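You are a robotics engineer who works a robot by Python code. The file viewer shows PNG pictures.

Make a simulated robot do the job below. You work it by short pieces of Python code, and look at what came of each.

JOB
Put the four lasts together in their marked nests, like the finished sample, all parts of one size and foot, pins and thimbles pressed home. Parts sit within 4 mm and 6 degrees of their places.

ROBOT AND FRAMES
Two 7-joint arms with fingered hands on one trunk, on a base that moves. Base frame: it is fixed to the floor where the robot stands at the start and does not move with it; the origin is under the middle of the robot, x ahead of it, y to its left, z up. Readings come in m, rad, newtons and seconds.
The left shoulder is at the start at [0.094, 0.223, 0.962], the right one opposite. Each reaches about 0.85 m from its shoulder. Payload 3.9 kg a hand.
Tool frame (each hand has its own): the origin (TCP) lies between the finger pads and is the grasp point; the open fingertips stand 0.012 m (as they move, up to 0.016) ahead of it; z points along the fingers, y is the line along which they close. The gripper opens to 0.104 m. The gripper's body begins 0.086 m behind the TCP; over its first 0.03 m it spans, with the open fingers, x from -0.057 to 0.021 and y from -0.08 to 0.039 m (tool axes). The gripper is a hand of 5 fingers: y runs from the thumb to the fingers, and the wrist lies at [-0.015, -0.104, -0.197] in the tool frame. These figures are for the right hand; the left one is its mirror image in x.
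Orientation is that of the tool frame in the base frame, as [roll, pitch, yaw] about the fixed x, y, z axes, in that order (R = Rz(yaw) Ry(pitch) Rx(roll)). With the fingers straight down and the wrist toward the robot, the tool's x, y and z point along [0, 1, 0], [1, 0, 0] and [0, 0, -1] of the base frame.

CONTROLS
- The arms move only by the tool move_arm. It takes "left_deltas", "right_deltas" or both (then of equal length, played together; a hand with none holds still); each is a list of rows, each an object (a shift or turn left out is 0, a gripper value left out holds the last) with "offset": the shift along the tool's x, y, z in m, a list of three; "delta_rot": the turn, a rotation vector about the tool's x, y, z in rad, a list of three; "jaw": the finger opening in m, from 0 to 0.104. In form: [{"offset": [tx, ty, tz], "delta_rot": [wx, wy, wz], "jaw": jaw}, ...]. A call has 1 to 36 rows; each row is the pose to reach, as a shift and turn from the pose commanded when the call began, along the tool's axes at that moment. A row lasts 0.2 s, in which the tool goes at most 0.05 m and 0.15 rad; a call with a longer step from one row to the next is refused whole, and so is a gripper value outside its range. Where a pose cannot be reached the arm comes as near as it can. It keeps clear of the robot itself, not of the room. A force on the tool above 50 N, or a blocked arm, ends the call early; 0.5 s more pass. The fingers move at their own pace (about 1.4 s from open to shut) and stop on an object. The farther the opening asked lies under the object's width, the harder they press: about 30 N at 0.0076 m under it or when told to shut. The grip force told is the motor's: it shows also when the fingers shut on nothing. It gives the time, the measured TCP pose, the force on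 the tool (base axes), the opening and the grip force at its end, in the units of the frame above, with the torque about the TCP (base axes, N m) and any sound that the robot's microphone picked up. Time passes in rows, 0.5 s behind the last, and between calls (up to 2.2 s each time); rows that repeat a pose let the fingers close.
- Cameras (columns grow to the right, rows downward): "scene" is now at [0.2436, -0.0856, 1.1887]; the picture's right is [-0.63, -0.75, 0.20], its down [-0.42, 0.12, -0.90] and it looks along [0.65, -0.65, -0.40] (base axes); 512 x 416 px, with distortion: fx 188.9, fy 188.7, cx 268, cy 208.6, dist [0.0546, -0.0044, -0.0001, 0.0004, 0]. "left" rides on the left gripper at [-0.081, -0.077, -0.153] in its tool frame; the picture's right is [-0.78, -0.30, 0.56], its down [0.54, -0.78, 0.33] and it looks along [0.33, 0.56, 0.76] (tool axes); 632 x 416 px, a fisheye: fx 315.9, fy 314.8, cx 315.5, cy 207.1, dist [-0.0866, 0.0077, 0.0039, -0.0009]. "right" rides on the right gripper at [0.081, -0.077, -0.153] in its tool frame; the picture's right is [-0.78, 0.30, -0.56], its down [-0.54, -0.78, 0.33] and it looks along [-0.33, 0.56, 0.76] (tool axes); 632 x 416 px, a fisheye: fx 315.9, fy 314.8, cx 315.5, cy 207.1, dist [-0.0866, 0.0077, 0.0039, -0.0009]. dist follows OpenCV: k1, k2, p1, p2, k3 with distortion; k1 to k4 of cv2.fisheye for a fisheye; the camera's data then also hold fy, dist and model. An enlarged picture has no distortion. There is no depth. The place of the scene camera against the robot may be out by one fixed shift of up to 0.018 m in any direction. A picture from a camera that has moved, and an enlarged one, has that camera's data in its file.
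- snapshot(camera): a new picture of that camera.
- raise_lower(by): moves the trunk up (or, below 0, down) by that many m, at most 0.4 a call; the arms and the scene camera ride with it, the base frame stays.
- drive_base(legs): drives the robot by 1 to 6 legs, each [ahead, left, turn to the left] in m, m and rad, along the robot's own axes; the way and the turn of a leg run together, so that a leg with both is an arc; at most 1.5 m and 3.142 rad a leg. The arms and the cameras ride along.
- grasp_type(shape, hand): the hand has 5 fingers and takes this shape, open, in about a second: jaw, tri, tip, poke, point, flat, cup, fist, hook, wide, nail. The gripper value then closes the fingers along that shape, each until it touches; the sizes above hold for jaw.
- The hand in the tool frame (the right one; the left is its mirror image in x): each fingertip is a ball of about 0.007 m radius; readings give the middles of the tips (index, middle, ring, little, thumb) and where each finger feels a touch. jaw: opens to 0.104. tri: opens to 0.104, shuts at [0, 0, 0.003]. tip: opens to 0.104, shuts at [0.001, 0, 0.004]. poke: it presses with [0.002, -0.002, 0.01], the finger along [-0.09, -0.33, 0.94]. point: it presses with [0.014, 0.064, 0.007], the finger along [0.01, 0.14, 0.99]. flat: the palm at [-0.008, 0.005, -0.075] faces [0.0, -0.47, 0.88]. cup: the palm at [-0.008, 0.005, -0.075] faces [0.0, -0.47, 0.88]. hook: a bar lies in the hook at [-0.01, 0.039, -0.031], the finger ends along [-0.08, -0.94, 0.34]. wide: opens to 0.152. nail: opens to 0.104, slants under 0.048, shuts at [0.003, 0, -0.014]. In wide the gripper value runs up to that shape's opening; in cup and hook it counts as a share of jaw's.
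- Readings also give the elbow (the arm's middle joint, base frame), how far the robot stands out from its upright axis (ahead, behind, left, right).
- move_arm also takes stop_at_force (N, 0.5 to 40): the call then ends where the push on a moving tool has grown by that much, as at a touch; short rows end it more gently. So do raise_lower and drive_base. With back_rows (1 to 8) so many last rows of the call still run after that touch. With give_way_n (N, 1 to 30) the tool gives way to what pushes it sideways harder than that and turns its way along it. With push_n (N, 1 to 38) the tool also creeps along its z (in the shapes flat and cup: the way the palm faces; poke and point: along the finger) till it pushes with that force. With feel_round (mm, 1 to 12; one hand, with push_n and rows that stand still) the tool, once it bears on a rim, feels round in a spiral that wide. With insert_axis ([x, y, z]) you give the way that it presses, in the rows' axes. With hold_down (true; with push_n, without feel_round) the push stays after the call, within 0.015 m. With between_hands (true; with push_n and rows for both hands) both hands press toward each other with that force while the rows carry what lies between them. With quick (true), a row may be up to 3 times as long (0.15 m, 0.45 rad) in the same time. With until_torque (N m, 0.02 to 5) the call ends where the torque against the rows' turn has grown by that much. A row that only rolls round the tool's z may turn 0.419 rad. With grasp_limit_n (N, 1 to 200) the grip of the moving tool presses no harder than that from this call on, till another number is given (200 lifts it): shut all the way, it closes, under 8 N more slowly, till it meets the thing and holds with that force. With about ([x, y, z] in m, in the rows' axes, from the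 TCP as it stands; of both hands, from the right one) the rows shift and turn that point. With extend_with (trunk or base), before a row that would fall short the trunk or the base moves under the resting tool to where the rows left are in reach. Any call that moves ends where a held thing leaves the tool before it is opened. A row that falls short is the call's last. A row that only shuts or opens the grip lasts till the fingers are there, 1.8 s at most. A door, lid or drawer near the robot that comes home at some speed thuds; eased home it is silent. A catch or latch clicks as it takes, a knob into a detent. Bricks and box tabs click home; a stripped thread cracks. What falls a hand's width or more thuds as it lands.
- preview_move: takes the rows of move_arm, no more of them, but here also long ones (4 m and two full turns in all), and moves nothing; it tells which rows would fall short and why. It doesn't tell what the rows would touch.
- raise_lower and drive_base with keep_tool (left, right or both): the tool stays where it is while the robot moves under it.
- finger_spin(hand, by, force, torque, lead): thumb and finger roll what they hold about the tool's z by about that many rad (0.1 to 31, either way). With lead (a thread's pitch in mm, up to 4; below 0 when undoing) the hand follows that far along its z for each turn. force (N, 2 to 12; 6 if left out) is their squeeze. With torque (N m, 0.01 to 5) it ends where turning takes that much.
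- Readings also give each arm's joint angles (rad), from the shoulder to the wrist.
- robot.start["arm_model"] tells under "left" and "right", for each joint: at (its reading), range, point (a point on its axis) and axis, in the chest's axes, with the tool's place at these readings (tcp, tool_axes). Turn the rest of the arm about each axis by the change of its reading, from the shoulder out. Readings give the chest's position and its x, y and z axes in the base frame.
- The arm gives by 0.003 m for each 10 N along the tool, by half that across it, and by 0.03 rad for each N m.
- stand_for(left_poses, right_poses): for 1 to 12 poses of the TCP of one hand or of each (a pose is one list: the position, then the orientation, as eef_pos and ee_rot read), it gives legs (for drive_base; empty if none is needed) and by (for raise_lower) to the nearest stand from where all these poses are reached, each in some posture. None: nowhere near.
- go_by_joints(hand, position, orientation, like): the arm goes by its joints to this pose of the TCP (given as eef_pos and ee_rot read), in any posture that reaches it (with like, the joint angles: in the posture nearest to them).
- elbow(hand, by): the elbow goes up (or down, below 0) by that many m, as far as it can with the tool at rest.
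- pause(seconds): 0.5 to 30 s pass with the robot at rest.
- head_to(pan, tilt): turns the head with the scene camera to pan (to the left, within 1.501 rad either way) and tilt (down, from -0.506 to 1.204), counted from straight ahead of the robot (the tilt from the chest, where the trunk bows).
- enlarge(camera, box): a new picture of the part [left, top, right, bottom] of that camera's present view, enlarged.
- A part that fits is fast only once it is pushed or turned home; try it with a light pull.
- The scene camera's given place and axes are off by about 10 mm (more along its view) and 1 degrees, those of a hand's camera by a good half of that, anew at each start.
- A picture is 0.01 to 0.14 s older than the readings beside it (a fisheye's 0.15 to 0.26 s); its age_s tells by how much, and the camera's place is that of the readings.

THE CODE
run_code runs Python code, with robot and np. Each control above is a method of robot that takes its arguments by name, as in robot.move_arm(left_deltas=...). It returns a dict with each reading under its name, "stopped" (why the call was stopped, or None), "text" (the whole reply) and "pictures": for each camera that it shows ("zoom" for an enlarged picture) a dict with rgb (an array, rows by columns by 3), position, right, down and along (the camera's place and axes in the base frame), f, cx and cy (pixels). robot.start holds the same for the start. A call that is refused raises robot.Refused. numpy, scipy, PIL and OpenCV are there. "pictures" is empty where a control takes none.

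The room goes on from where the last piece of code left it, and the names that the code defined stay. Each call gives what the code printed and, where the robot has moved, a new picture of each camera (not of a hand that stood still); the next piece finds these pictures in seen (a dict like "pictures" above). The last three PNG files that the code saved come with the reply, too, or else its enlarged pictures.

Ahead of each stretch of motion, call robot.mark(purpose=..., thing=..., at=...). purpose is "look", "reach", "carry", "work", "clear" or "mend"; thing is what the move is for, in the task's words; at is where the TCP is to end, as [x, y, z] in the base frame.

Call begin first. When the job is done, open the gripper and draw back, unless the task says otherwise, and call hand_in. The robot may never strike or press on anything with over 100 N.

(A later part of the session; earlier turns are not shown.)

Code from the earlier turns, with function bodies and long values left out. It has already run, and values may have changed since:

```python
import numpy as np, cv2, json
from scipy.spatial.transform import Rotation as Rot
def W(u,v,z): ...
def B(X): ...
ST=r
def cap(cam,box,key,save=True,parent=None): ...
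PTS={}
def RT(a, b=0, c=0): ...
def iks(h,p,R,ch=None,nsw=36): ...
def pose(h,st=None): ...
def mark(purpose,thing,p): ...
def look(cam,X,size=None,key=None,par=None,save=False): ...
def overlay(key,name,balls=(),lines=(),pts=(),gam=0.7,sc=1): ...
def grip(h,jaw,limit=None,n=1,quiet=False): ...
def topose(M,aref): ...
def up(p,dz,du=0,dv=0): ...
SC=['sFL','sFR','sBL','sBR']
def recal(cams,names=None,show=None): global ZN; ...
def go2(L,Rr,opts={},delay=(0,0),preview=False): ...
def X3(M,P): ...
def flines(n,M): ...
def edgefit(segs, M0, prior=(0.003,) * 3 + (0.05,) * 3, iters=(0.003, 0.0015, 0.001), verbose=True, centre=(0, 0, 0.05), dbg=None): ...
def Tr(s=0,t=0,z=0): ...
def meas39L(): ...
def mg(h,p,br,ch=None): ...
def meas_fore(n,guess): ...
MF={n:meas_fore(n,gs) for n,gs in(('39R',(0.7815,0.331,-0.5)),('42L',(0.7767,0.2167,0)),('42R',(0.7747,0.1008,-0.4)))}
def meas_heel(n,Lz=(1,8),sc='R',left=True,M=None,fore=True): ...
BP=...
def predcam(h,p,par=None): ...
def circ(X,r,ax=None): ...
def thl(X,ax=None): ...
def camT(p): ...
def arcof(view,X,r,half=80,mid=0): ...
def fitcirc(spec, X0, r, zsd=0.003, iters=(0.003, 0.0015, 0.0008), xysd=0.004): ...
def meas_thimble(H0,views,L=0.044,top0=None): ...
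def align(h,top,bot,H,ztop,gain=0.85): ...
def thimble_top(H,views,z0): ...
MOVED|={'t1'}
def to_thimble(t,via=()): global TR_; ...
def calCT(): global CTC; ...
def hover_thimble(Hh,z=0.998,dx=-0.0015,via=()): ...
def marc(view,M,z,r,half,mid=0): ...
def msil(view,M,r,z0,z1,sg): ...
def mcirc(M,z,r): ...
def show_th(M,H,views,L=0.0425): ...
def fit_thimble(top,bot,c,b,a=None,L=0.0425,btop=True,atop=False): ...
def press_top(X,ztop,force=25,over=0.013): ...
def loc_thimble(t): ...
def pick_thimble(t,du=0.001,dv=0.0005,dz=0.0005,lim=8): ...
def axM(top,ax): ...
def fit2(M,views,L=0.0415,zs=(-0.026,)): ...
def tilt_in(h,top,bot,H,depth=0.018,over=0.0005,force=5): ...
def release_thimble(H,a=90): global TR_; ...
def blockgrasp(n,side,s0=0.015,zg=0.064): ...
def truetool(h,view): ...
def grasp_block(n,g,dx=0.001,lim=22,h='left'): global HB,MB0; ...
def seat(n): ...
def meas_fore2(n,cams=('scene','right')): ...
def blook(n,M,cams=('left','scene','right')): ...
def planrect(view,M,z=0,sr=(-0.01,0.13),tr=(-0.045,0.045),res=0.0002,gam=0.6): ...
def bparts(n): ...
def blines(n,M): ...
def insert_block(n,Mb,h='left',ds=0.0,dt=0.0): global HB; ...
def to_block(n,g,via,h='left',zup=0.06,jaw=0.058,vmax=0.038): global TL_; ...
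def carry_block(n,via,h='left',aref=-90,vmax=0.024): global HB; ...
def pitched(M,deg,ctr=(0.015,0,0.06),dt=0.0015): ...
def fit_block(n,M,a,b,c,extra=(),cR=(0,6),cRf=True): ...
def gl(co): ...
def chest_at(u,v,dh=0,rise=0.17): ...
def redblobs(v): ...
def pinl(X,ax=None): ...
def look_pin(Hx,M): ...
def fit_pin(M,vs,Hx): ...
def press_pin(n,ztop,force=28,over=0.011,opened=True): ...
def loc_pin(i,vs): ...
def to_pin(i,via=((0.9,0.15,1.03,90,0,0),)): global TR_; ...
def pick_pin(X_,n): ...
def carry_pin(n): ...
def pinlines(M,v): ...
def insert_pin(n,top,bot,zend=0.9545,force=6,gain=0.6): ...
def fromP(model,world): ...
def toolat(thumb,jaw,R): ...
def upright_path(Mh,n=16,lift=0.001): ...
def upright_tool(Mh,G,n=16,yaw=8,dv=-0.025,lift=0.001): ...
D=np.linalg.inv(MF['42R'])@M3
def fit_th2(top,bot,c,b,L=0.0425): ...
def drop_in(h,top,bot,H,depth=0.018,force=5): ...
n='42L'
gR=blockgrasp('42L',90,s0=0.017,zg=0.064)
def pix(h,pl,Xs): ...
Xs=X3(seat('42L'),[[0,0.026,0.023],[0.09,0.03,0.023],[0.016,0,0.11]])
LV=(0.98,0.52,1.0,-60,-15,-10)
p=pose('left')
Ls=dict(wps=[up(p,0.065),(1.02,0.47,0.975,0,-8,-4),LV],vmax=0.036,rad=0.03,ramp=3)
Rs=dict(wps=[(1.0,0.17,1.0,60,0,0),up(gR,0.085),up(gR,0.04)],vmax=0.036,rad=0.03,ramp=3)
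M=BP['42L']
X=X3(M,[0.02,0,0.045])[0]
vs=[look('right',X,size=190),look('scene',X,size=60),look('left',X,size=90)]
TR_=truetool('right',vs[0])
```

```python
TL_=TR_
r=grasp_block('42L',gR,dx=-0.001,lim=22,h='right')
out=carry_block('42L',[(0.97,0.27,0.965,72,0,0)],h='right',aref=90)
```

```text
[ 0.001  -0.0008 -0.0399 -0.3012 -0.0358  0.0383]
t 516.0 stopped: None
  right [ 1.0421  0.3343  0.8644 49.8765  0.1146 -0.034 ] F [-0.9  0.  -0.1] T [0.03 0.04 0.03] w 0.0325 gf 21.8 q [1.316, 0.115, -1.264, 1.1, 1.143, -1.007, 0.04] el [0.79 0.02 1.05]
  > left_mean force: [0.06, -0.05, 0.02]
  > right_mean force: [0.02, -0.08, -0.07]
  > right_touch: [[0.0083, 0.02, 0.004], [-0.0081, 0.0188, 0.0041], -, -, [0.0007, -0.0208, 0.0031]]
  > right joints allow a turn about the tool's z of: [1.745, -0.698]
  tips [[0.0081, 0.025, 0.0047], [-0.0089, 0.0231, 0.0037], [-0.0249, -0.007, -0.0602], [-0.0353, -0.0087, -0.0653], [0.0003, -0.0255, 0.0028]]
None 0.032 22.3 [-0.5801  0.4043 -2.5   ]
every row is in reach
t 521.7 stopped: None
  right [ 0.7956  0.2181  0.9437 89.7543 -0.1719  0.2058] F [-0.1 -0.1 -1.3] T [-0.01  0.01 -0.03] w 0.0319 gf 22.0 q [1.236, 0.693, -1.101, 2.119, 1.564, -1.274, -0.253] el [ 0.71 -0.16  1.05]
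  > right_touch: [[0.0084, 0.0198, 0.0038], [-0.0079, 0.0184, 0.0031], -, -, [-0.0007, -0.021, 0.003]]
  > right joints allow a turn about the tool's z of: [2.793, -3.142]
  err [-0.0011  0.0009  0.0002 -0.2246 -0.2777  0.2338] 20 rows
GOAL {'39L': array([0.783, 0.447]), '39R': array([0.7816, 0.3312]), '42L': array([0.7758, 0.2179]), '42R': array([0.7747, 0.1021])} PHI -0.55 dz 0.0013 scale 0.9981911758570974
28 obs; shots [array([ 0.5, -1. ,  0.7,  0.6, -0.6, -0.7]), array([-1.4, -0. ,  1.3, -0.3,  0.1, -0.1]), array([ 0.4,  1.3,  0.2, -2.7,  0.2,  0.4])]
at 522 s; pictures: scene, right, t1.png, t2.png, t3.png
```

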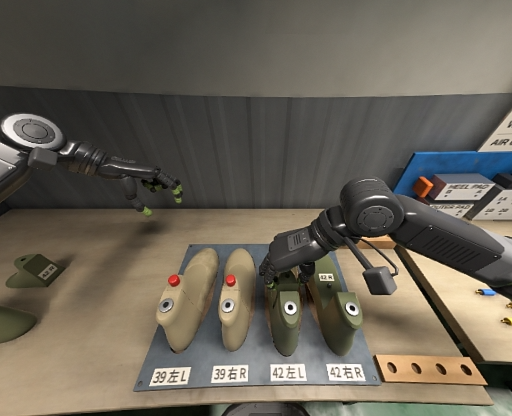

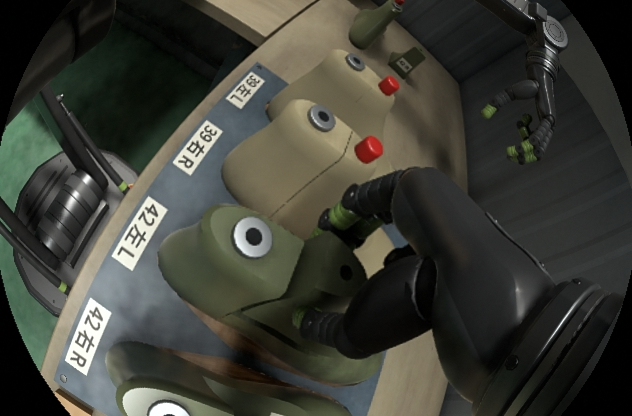

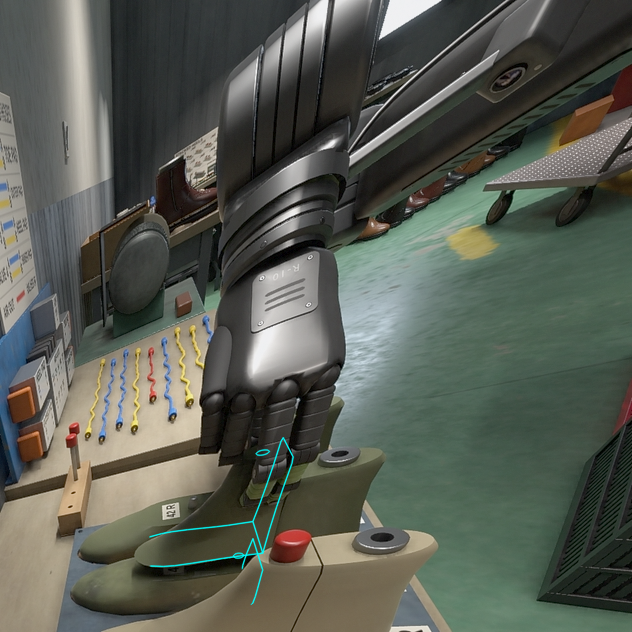

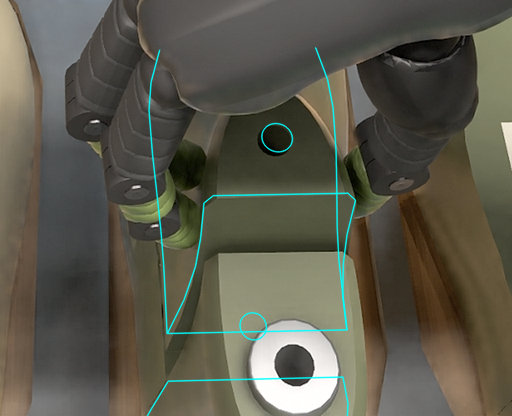

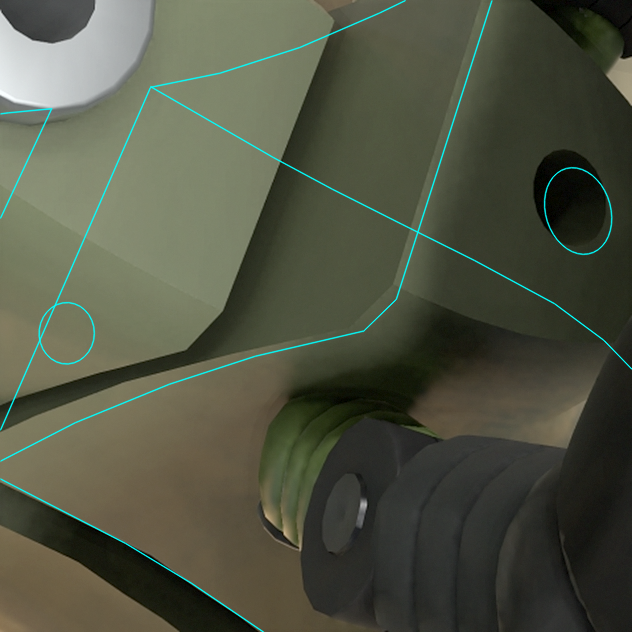

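```python
M,_=out;X=X3(M,[0.025,0,0.035])[0]
a=look('right',X,size=190);b=look('scene',X,size=70);c=look('left',X3(M,[0.05,0,0.01])[0],size=70)
q=bparts(n)
segs=[(a,q['hole']),(a,q['top']),(a,q['R']),(a,q['bR'][:6]),(b,q['hole']),(b,q['top']),(b,q['L'][3:]),(b,q['R'][5:]),(c,q['bL'][1:])]
Mb=edgefit(segs,pitched(M,0.5,dt=0.0005)@Tr(-0.001,0,0),iters=(0.003,0.0015,0.001,0.0007),centre=(0.02,0,0.05))
D=np.linalg.inv(seat(n))@Mb;print('rel',D[:3,3],Rot.from_matrix(D[:3,:3]).as_rotvec(degrees=True))
for i,k in enumerate((a,b,c)):overlay(k,'t%d.png'%(i+1),lines=blines(n,Mb)+flines(n,MF[n]))
```

```text
code97:21: RuntimeWarning: Mean of empty slice.
  d=X3(M,Q).mean(0)-p['position'];mmpx=np.linalg.norm(d)/p['f']*((d@p['along'])/np.linalg.norm(d))**1.5;o=np.arange(-sr/mmpx-2,sr/mmpx+2,0.5);g=G[v]
numpy/_core/_methods.py:136: RuntimeWarning: invalid value encountered in divide
  ret = um.true_divide(
Traceback (most recent call last):
  File "code257", line 6, in <module>
    Mb=edgefit(segs,pitched(M,0.5,dt=0.0005)@Tr(-0.001,0,0),iters=(0.003,0.0015,0.001,0.0007),centre=(0.02,0,0.05))
  File "code97", line 21, in edgefit
    d=X3(M,Q).mean(0)-p['position'];mmpx=np.linalg.norm(d)/p['f']*((d@p['along'])/np.linalg.norm(d))**1.5;o=np.arange(-sr/mmpx-2,sr/mmpx+2,0.5);g=G[v]
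                                                                                                            ~~~~~~~~~^^^^^^^^^^^^^^^^^^^^^^^^^^
ValueError: arange: cannot compute length
at 522 s; pictures: 2816_zoom.png, 2818_zoom.png, 2820_zoom.png
```

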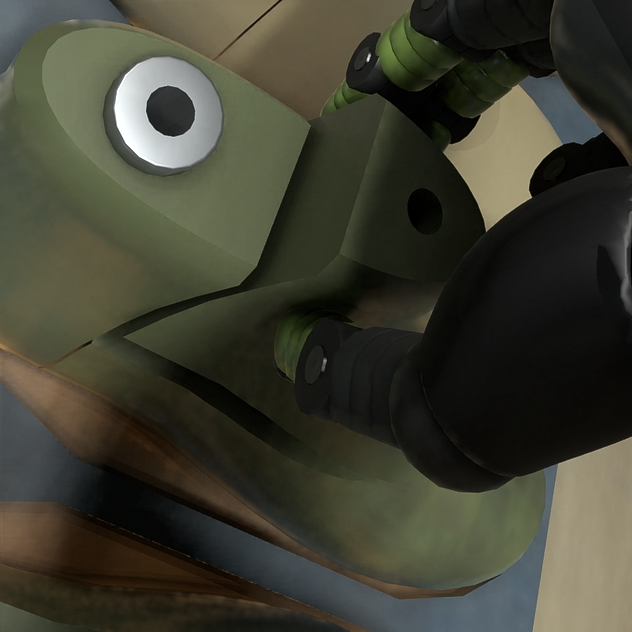

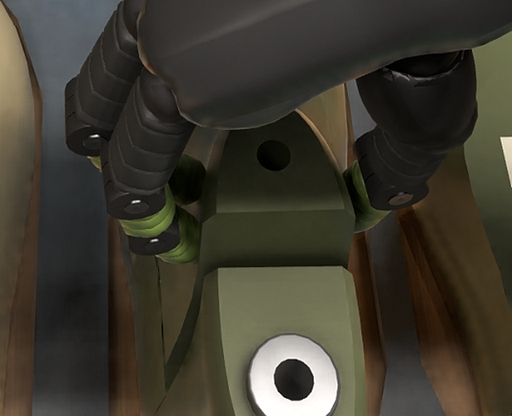

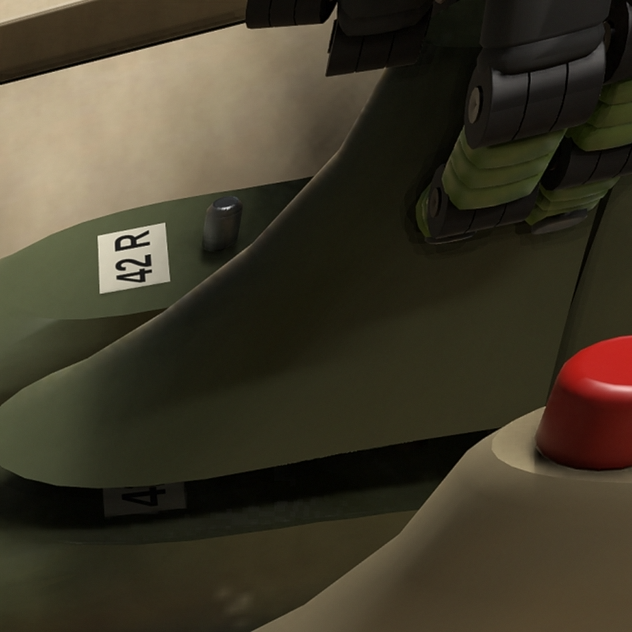

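```python
print(len(q['R']),q['R'])
segs=[(a,q['hole']),(a,q['top']),(a,q['R']),(a,q['bR'][:6]),(b,q['hole']),(b,q['top']),(b,q['L'][1:]),(b,q['R'][3:]),(c,q['bL'][1:]),(c,q['L'][:3])]
Mb=edgefit(segs,pitched(M,0.5,dt=0.0005)@Tr(-0.001,0,0),iters=(0.003,0.0015,0.001,0.0007),centre=(0.02,0,0.05))
D=np.linalg.inv(seat(n))@Mb;print('rel',D[:3,3],Rot.from_matrix(D[:3,:3]).as_rotvec(degrees=True))
for i,k in enumerate((a,b,c)):overlay(k,'t%d.png'%(i+1),lines=blines(n,Mb)+flines(n,MF[n]))
```

```text
6 [[ 0.     -0.0278  0.    ]
 [ 0.     -0.0238  0.024 ]
 [ 0.     -0.0215  0.046 ]
 [ 0.     -0.0205  0.064 ]
 [ 0.     -0.0205  0.084 ]
 [ 0.     -0.018   0.088 ]]
fit [ 0.7758  0.2176  0.8799  0.6838 -0.5236  2.3601] sd [0.0001 0.0001 0.0002 0.0031 0.0023 0.0034]
   res [('v1466', 17, -0.42), ('v1466', 22, -0.27), ('v1466', 59, -0.27), ('v1466', 50, -0.19), ('v1467', 17, -0.25), ('v1467', 23, 0.19), ('v1467', 42, 0.55), ('v1467', 16, -0.23), ('v1468', 51, 0.1), ('v1468', 30, -0.16)]
rel [-0.0005  0.0005  0.0246] [-0.5294  2.3661  0.5922]
at 522 s; pictures: t1.png, t2.png, t3.png
```

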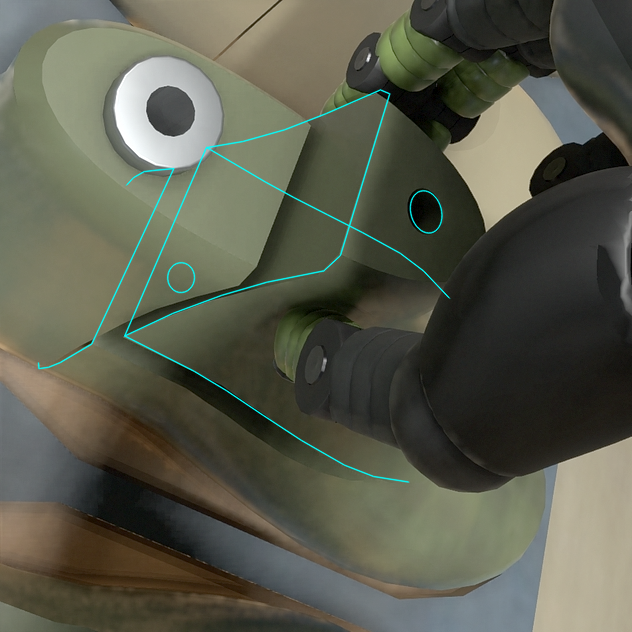

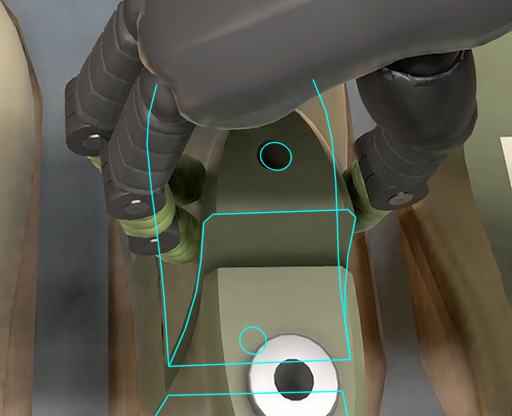

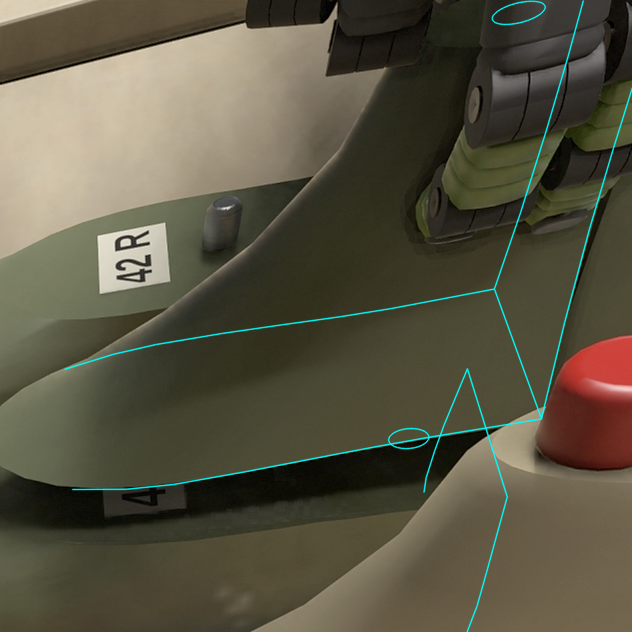

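```python
M=insert_block(n,Mb,h='right',ds=0.0002,dt=-0.0002)
recal(['left','right','scene'],names=SC+['b42R'])
X=X3(M,[0.025,0,0.035])[0]
a=look('right',X,size=190);b=look('scene',X,size=70);c=look('left',X3(M,[0.05,0,0.01])[0],size=70)
for i,k in enumerate((a,b,c)):overlay(k,'t%d.png'%(i+1))
```

```text
[-0.002  -0.0015 -0.0238 -0.6051 -2.36   -0.5565]
t 524.9 stopped: stopped in row 12 (right hand): the force on the tool changed by as much as was asked; the commanded pose now lies on the row's line, as far along as the tool got
  right [ 0.7944  0.2171  0.9199 89.2387 -2.4637 -0.3204] F [ 1.2  0.3 -2. ] T [0.01 0.02 0.02] w 0.0316 gf 21.6 q [1.176, 0.721, -1.126, 2.155, 1.471, -1.218, -0.265] el [ 0.7  -0.16  1.04]
  > right_touch: [[0.0086, 0.0205, 0.0038], [-0.0079, 0.0179, 0.0039], -, -, [0.0003, -0.0212, 0.0027]]
  > right joints allow a turn about the tool's z of: [2.618, -3.142]
  > stopped in row 12 (right hand): the force on the tool changed by as much as was asked; the commanded pose now lies on the row's line, as far along as the tool got
  err [0.0008 0.0005 0.004  0.0894 0.0682 0.0302] 12 rows
by hold [0.0009 0.0003 0.    ]
GOAL {'39L': array([0.783, 0.447]), '39R': array([0.7815, 0.3311]), '42L': array([0.7758, 0.2179]), '42R': array([0.7747, 0.1021])} PHI -0.55 dz 0.0013 scale 0.9981737072126705
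25 obs; shots [array([ 0.4, -1. ,  0.3,  0.6, -1.2, -0.4]), array([ 0.9, -0.9, -0. , -0.9,  0.5,  0.3]), array([0.1, 0. , 0.1, 0. , 0.1, 0.2])]
at 525 s; pictures: scene, right, t1.png, t2.png, t3.png
```

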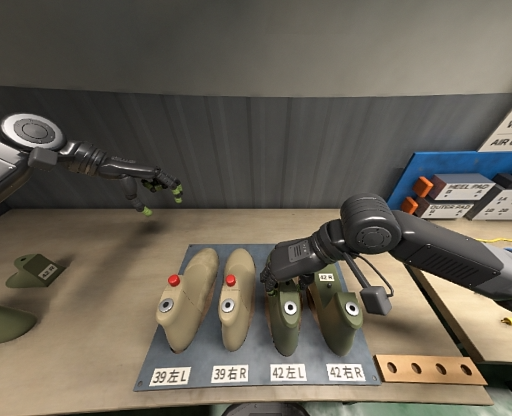

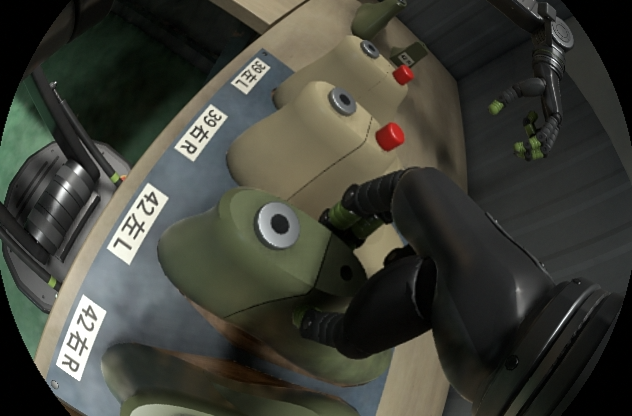

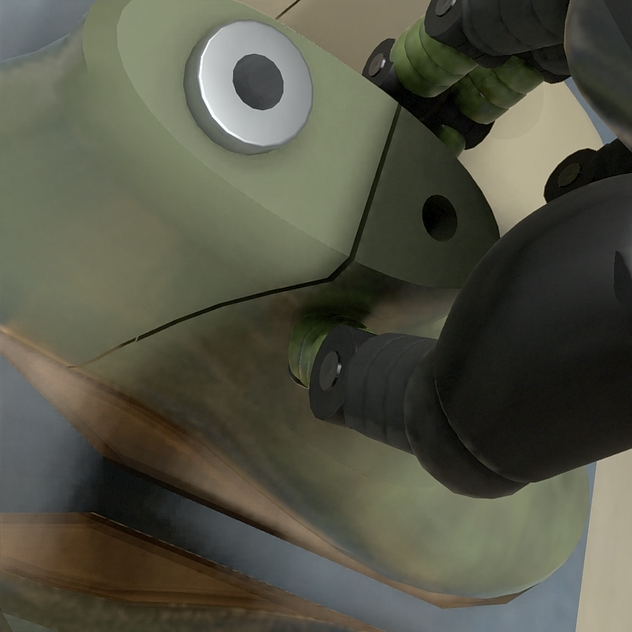

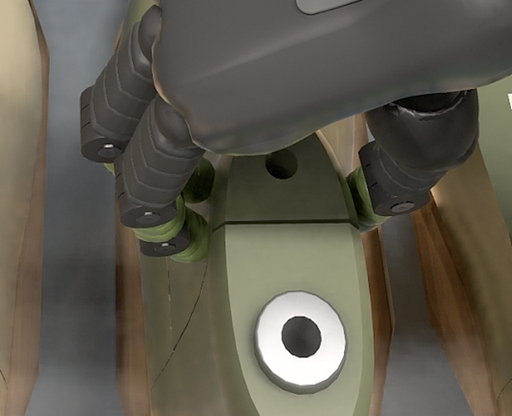

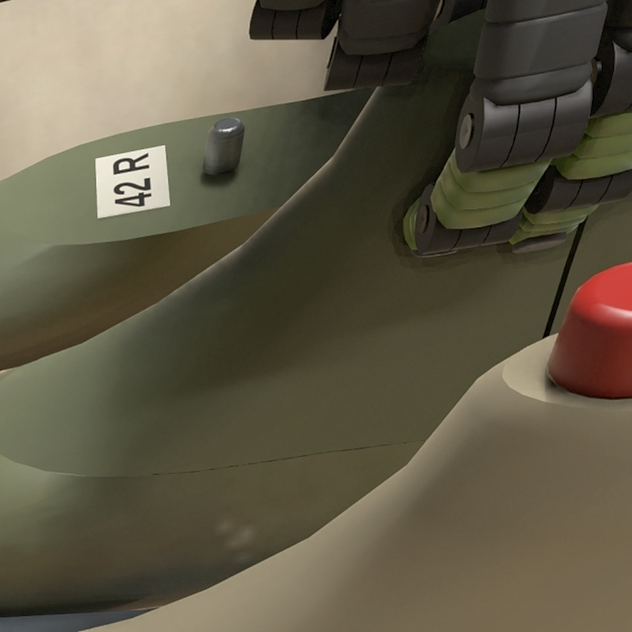

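```python
n='42R';gL=blockgrasp('42R',-90,s0=0.015);print(gL)
pr=pose('right');RV=(0.97,-0.085,1.02,105,0,0)
Xs=X3(seat('42R'),[[0,-0.026,0.023],[0.09,-0.03,0.023],[0.016,0,0.11]])
for pl in[RV,(0.97,-0.085,1.02,90,0,0),(0.97,-0.09,1.0,90,0,0),(0.97,-0.12,1.0,90,0,0)]:print(pl,pix('right',pl,Xs),mg('right',pl,-1))
tgp=topose(seat('42R')@np.linalg.inv(np.linalg.inv(np.block([[RT(*gL[3:]),W(*gL[:3])[:,None]],[np.zeros((1,3)),np.ones((1,1))]]))@BP['42R']),-90);print(tgp,mg('left',tgp,-1),mg('left',up(tgp,0.03),-1),mg('left',gL,-1))
print({k:B(v).round(3) for k,v in PTS.items() if k[:1] in 's' or 'samp' in k} if isinstance(list(PTS.values())[0],np.ndarray) else list(PTS.keys()))
```

```text
[ 0.9063  0.854   0.8633 -4.6     0.      0.    ]
(0.97, -0.085, 1.02, 105, 0, 0) ([(215, 92), (258, 142), (266, 49)], array([ 0.9 , -0.18,  1.18])) 0.30@1.21
(0.97, -0.085, 1.02, 90, 0, 0) ([(167, 93), (221, 134), (211, 39)], array([ 0.88, -0.16,  1.18])) 0.46@1.20
(0.97, -0.09, 1.0, 90, 0, 0) ([(173, 80), (229, 122), (220, 24)], array([ 0.88, -0.16,  1.16])) 0.48@1.19
(0.97, -0.12, 1.0, 90, 0, 0) ([(187, 68), (240, 107), (234, 15)], array([ 0.88, -0.19,  1.16])) 0.42@1.19
[  0.7879   0.1014   0.9186 -90.85     0.       0.    ] 0.54@1.11 0.54@1.15 1.13@1.09
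{'sBL': array([0.987, 0.499, 0.816]), 'sBR': array([0.982, 0.047, 0.816]), 'sFL': array([0.67 , 0.502, 0.816]), 'sFR': array([0.665, 0.05 , 0.816])}
at 525 s; pictures: none, as the robot has not moved
```

```python
RV=(0.975,-0.10,1.02,90,0,0)
mark('clear','instep block 42L',RV)
grip('right',0.056,quiet=True)
pr=pose('right');p=pose('left')
Ls=dict(wps=[(0.95,0.75,1.0,-20,-4,-3),up(gL,0.085),up(gL,0.038)],vmax=0.038,rad=0.03,ramp=3)
Rs=dict(wps=[up(pr,0.07),(0.88,0.08,1.02,90,0,0),RV],vmax=0.034,rad=0.03,ramp=3,jaw=0.032,jaw_span=(0.4,1.0))
go2(Ls,Rs,preview=True)
mark('reach','instep block 42R',gL)
r=go2(Ls,Rs)
recal(['left','right','scene'],names=SC+['b42R'])
M=BP[n];X=X3(M,[0.02,0,0.045])[0]
vs=[look('left',X,size=200),look('scene',X,size=60)]
TL_=truetool('left',vs[0]);print(topose(TL_,0),gL)
for i,k in enumerate(vs):
    if k:overlay(k,'t%d.png'%(i+1),lines=blines(n,M),balls=X3(TL_,np.array(ST['left_fingertips'])[[0,1,4]]))
```

```text
17 every row is in reach
left fingertips at the last pose, as now bent (base frame): [[1.259, -0.113, 0.898], [1.272, -0.102, 0.898], [1.258, -0.059, 0.956], [1.266, -0.051, 0.964], [1.22, -0.051, 0.898]]
right fingertips at the last pose, as now bent (base frame): [[0.612, -0.75, 1.015], [0.624, -0.763, 1.015], [0.604, -0.803, 1.076], [0.611, -0.812, 1.081], [0.566, -0.804, 1.016]]
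t 530.5 stopped: None
  left [ 0.905   0.8533  0.9021 -4.8983 -0.0573  0.0913] F [-0.5 -0.2 -0.3] T [ 0.01 -0.01  0.02] w 0.059 gf 0.1 q [0.927, 1.553, -0.983, 1.396, 1.77, -0.827, -0.314] el [0.51 0.81 1.14]
  right [ 0.9752 -0.0991  1.021  89.9262 -0.2292 -0.2631] F [-0.5 -0.2  0.1] T [-0.01 -0.   -0.02] w 0.0315 gf 0.0 q [1.468, 0.815, -0.895, 0.963, 1.819, -1.855, -1.332] el [ 0.71 -0.19  1.12]
  > left joints allow a turn about the tool's z of: [1.222, -2.967]
  > right joints allow a turn about the tool's z of: [4.189, -0.349]
  err left [-0.0013 -0.0006  0.0008 -0.2983 -0.0573  0.0913]
  err right [ 0.0002  0.0009  0.001  -0.0738 -0.2292 -0.2631]
GOAL {'39L': array([0.783, 0.447]), '39R': array([0.7815, 0.3311]), '42L': array([0.7758, 0.2178]), '42R': array([0.7747, 0.1021])} PHI -0.54 dz 0.0013 scale 0.9981347606450858
14 obs; shots [array([ 0.3, -0.1,  0.1,  0.2, -0.6, -0.1]), array([-1. ,  0.2,  0.1,  1.4,  0.7, -1.1]), array([0.1, 0. , 0.1, 0.1, 0.1, 0.1])]
[ 0.9045  0.8549  0.9039 -4.786  -0.0091 -0.0091] [ 0.9063  0.854   0.8633 -4.6     0.      0.    ]
at 531 s; pictures: scene, right, left, t1.png, t2.png
```

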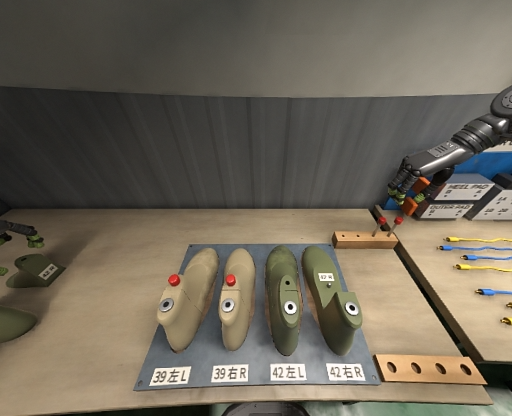

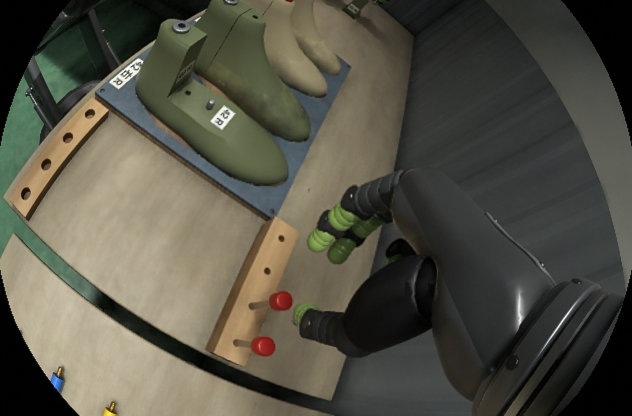

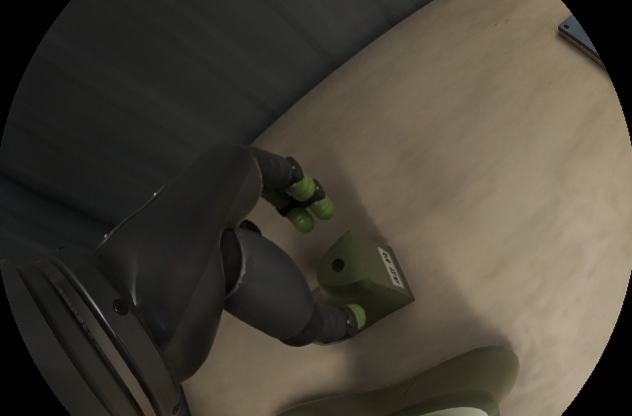

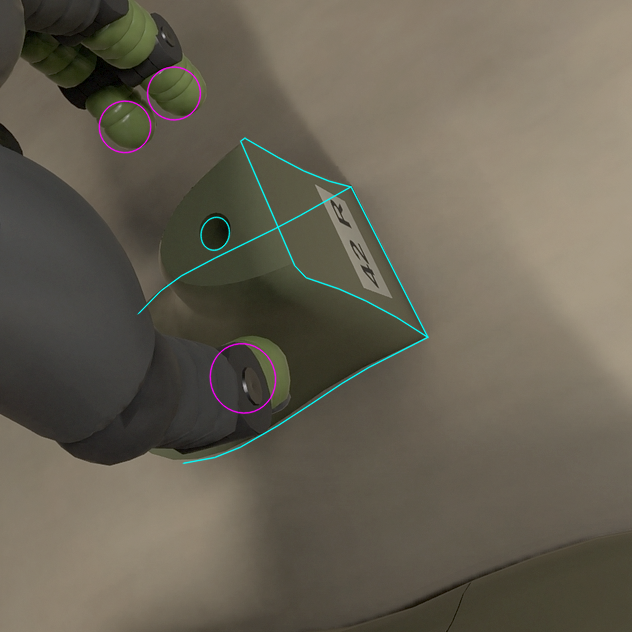

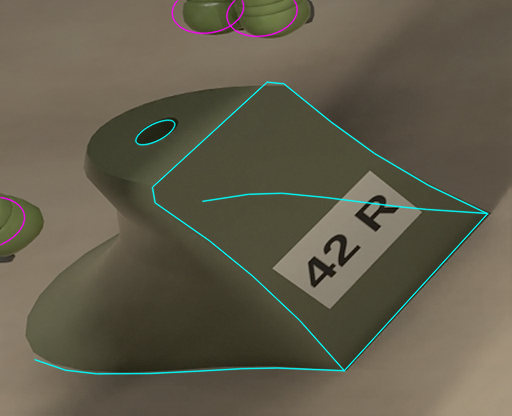

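```python
k=cap('scene',[0,180,130,360],'chk',save=False);overlay('chk','t1.png')
k=look('right',W(0.83,0.85,0.95),size=60)
if k:overlay(k,'t2.png')
k=cap('left',[200,250,600,416],'chk2',save=False);overlay('chk2','t3.png',pts=[W(0.786,0.785,0.81),W(0.786,0.85,0.944),W(0.786,0.9,0.944),W(0.83,0.9,0.81)])
```

```text
at 531 s; pictures: t1.png, t3.png
```

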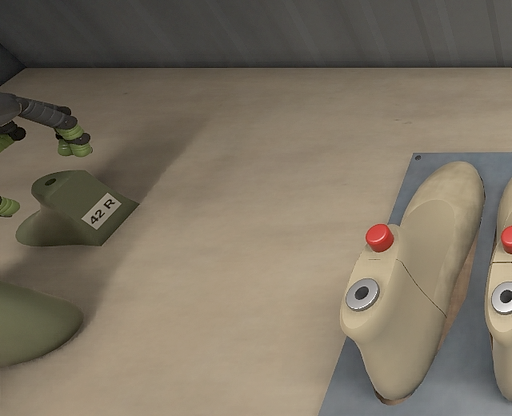

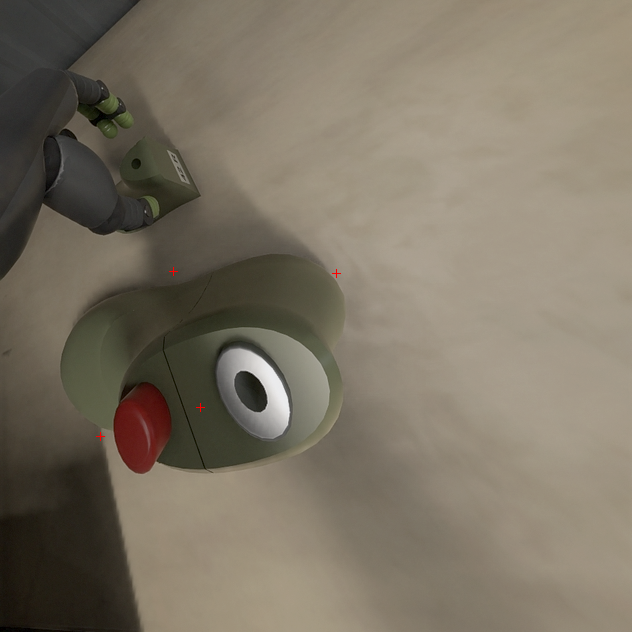

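```python
r=grasp_block('42R',gL,dx=0.001,lim=22,h='left');MOVED.add('b42R')
out=carry_block('42R',[(0.975,0.62,0.975,-45,0,0),(0.975,0.30,0.975,-82,0,0),(0.93,0.115,0.965,-90.8,0,0)],h='left',aref=-90,vmax=0.032)
```

```text
[ 0.0019  0.0001 -0.0405  0.186   0.0045  0.0045]
t 534.1 stopped: None
  left [ 0.9068  0.8535  0.8607 -4.8983 -0.0573  0.0913] F [0.5 0.8 0.7] T [ 0.03  0.04 -0.02] w 0.0313 gf 21.9 q [0.864, 1.518, -1.021, 1.361, 1.796, -0.726, -0.353] el [0.52 0.81 1.13]
  > left_mean force: [0.09, -0.2, 0.25]
  > left_touch: [[-0.009, 0.0198, 0.0043], [0.0071, 0.0183, 0.0046], -, -, [-0.0012, -0.022, 0.0029]]
  > right_mean force: [0.01, 0.02, -0.05]
  > left joints allow a turn about the tool's z of: [1.047, -2.967]
  tips [[-0.0095, 0.0239, 0.0044], [0.0091, 0.0222, 0.0037], [0.0242, -0.0067, -0.06], [0.0352, -0.0082, -0.066], [0.0003, -0.0263, 0.0034]]
None 0.0312 21.9 [-1.0625  0.0337 -1.2   ]
every row is in reach
t 543.5 stopped: None
  left [  0.798    0.0995   0.935  -90.6128   0.0573   0.2631] F [-0.3 -0.2 -2.2] T [-0.04  0.03  0.  ] w 0.0305 gf 22.2 q [1.358, 0.112, -1.309, 1.742, 1.332, -1.192, -0.005] el [0.79 0.5  1.06]
  > left_touch: [[-0.0086, 0.0194, 0.0041], [0.0081, 0.0185, 0.0046], -, -, [-0.0012, -0.022, 0.0035]]
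  > left joints allow a turn about the tool's z of: [1.745, -2.269]
  err [ 0.0044 -0.0012 -0.004   0.5355  0.1146  0.1719] 35 rows
GOAL {'39L': array([0.783, 0.447]), '39R': array([0.7815, 0.3311]), '42L': array([0.7758, 0.2178]), '42R': array([0.7747, 0.1021])} PHI -0.54 dz 0.0013 scale 0.9981165766949361
18 obs; shots [array([-0.5,  0.1,  0. , -0.2,  1.4, -0.7]), array([-0.4,  0.4, -0.2,  0. ,  0.4,  0. ]), array([-0. ,  0. ,  0.1,  0. ,  0. ,  0. ])]
at 544 s; pictures: scene, left, t1.png, t2.png, t3.png
```

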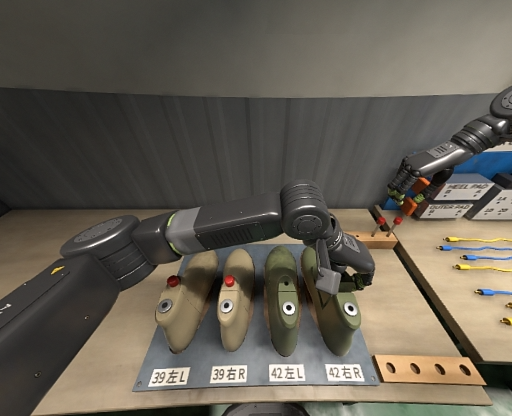

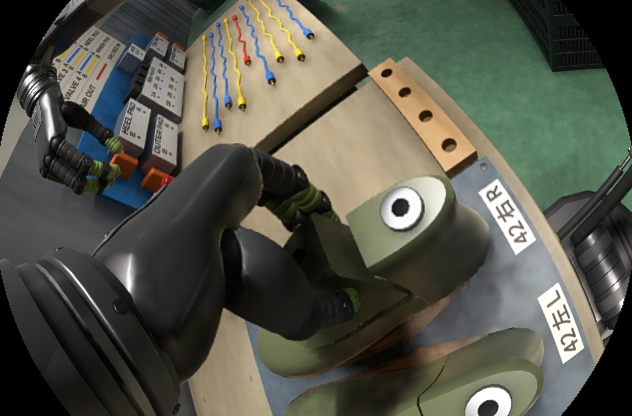

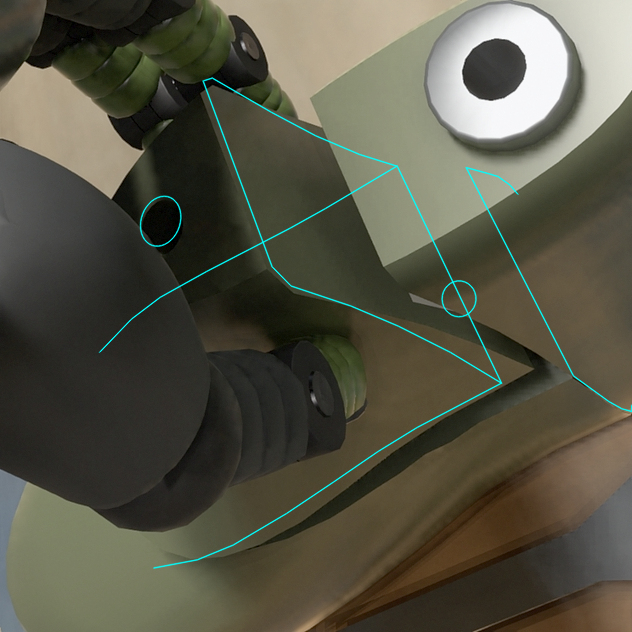

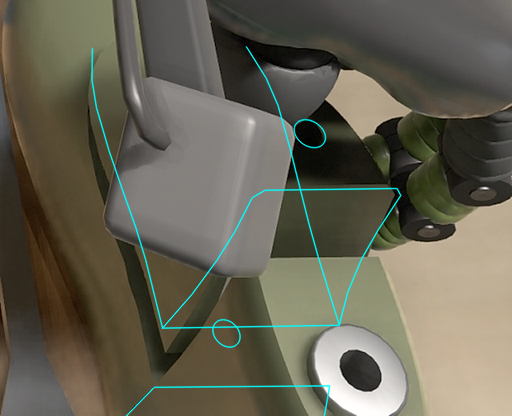

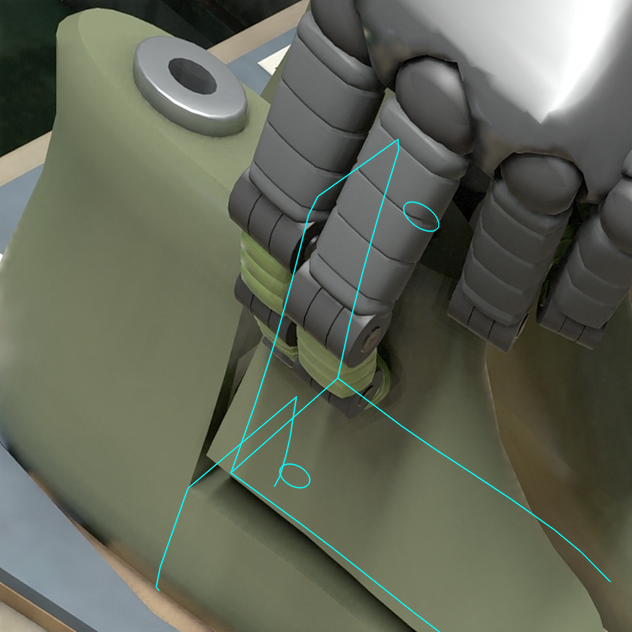

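```python
M,(a,b,c)=out;q=bparts(n)
c=look('right',X3(M,[0.04,0,0.01])[0],size=110)
segs=[(a,q['hole']),(a,q['top']),(a,q['L']),(a,q['bL'][:6]),(b,q['hole']),(b,q['top']),(b,q['R'][3:]),(b,q['bL'][:3]),(c,q['bR']),(c,q['R'][:2])]
Mb=edgefit(segs,pitched(M,6,dt=0.0008)@Tr(-0.0005,0,0),iters=(0.003,0.0015,0.001,0.0007),centre=(0.02,0,0.05))
D=np.linalg.inv(seat(n))@Mb;print('rel',D[:3,3],Rot.from_matrix(D[:3,:3]).as_rotvec(degrees=True))
for i,k in enumerate((a,b,c)):overlay(k,'t%d.png'%(i+1),lines=blines(n,Mb)+flines(n,MF[n]))
for s in(0.03,0.05,0.07,0.11):print(s,X3(D,[s,0,0])[0])
```

```text
fit [ 0.7759  0.101   0.8743 -0.2429  0.2674  5.7527] sd [0.0001 0.0001 0.0002 0.0034 0.0022 0.003 ]
   res [('v1519', 17, -0.37), ('v1519', 23, -0.01), ('v1519', 59, -0.01), ('v1519', 50, -0.16), ('v1520', 17, -0.23), ('v1520', 20, -0.05), ('v1520', 16, 0.32), ('v1520', 21, 0.26), ('v1522', 66, 0.0), ('v1522', 15, 0.0)]
rel [ 0.003  -0.0006  0.0192] [0.2367 5.7541 0.5931]
0.03 [ 0.0328 -0.0003  0.0161]
0.05 [ 0.0527 -0.0001  0.0141]
0.07 [0.0726 0.0002 0.0121]
0.11 [0.1124 0.0006 0.0081]
at 544 s; pictures: t1.png, t2.png, t3.png
```

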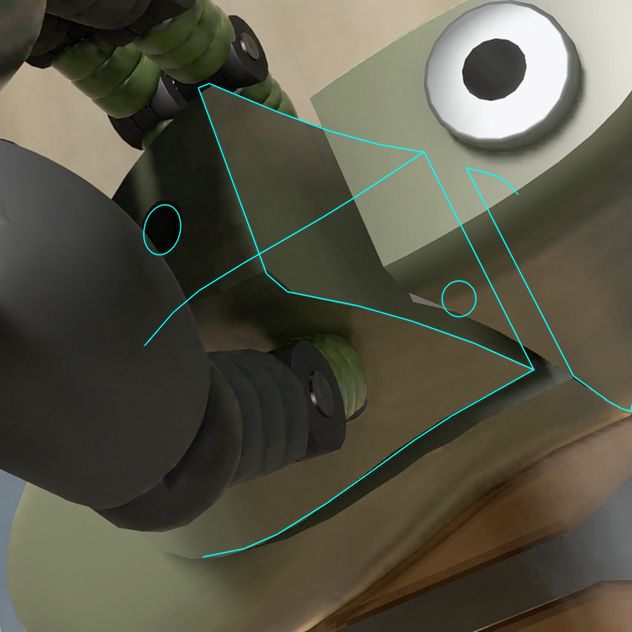

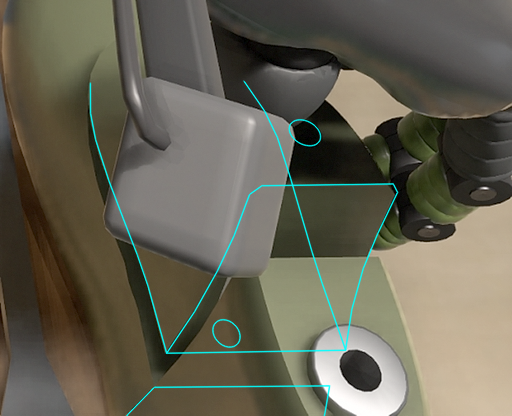

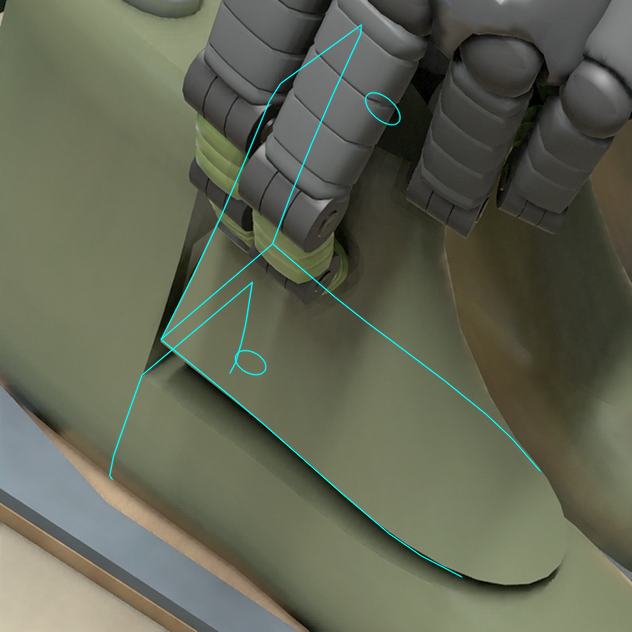

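```python
M=insert_block(n,Mb,h='left',ds=0.0003,dt=0.0)
recal(['left','right','scene'],names=SC)
X=X3(M,[0.025,0,0.035])[0]
a=look('left',X,size=190);b=look('scene',X,size=70);c=look('right',X3(M,[0.04,0,0.01])[0],size=110)
for i,k in enumerate((a,b,c)):overlay(k,'t%d.png'%(i+1))
```

```text
[-0.0089  0.0008 -0.0172 -0.5818  5.7543 -0.2315]
t 546.5 stopped: None
  left [  0.7914   0.1004   0.9171 -91.0712   5.9588  -0.1485] F [1.3 0.5 4.3] T [0.   0.08 0.01] w 0.0305 gf 21.7 q [1.335, 0.127, -1.365, 1.834, 1.183, -1.159, 0.049] el [0.79 0.51 1.05]
  > left_touch: [[-0.0083, 0.0199, 0.0039], [0.0081, 0.0176, 0.0038], -, -, [-0.0004, -0.0226, 0.0028]]
  > left joints allow a turn about the tool's z of: [1.92, -2.269]
  err [ 0.0023  0.0001  0.0033  0.1234  0.1472 -0.1802] 14 rows
by hold [ 0.0028 -0.0001 -0.0007]
GOAL {'39L': array([0.783, 0.447]), '39R': array([0.7815, 0.3311]), '42L': array([0.7758, 0.2178]), '42R': array([0.7747, 0.102 ])} PHI -0.54 dz 0.0014 scale 0.9981302252875582
18 obs; shots [array([-0.2,  0.8, -0.3,  1. ,  0.7, -0.3]), array([-0.2,  0.4, -0.1, -0.3,  0.5,  0.1]), array([-0. ,  0. ,  0.1,  0.1, -0. , -0.1])]
at 547 s; pictures: scene, left, t1.png, t2.png, t3.png
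```

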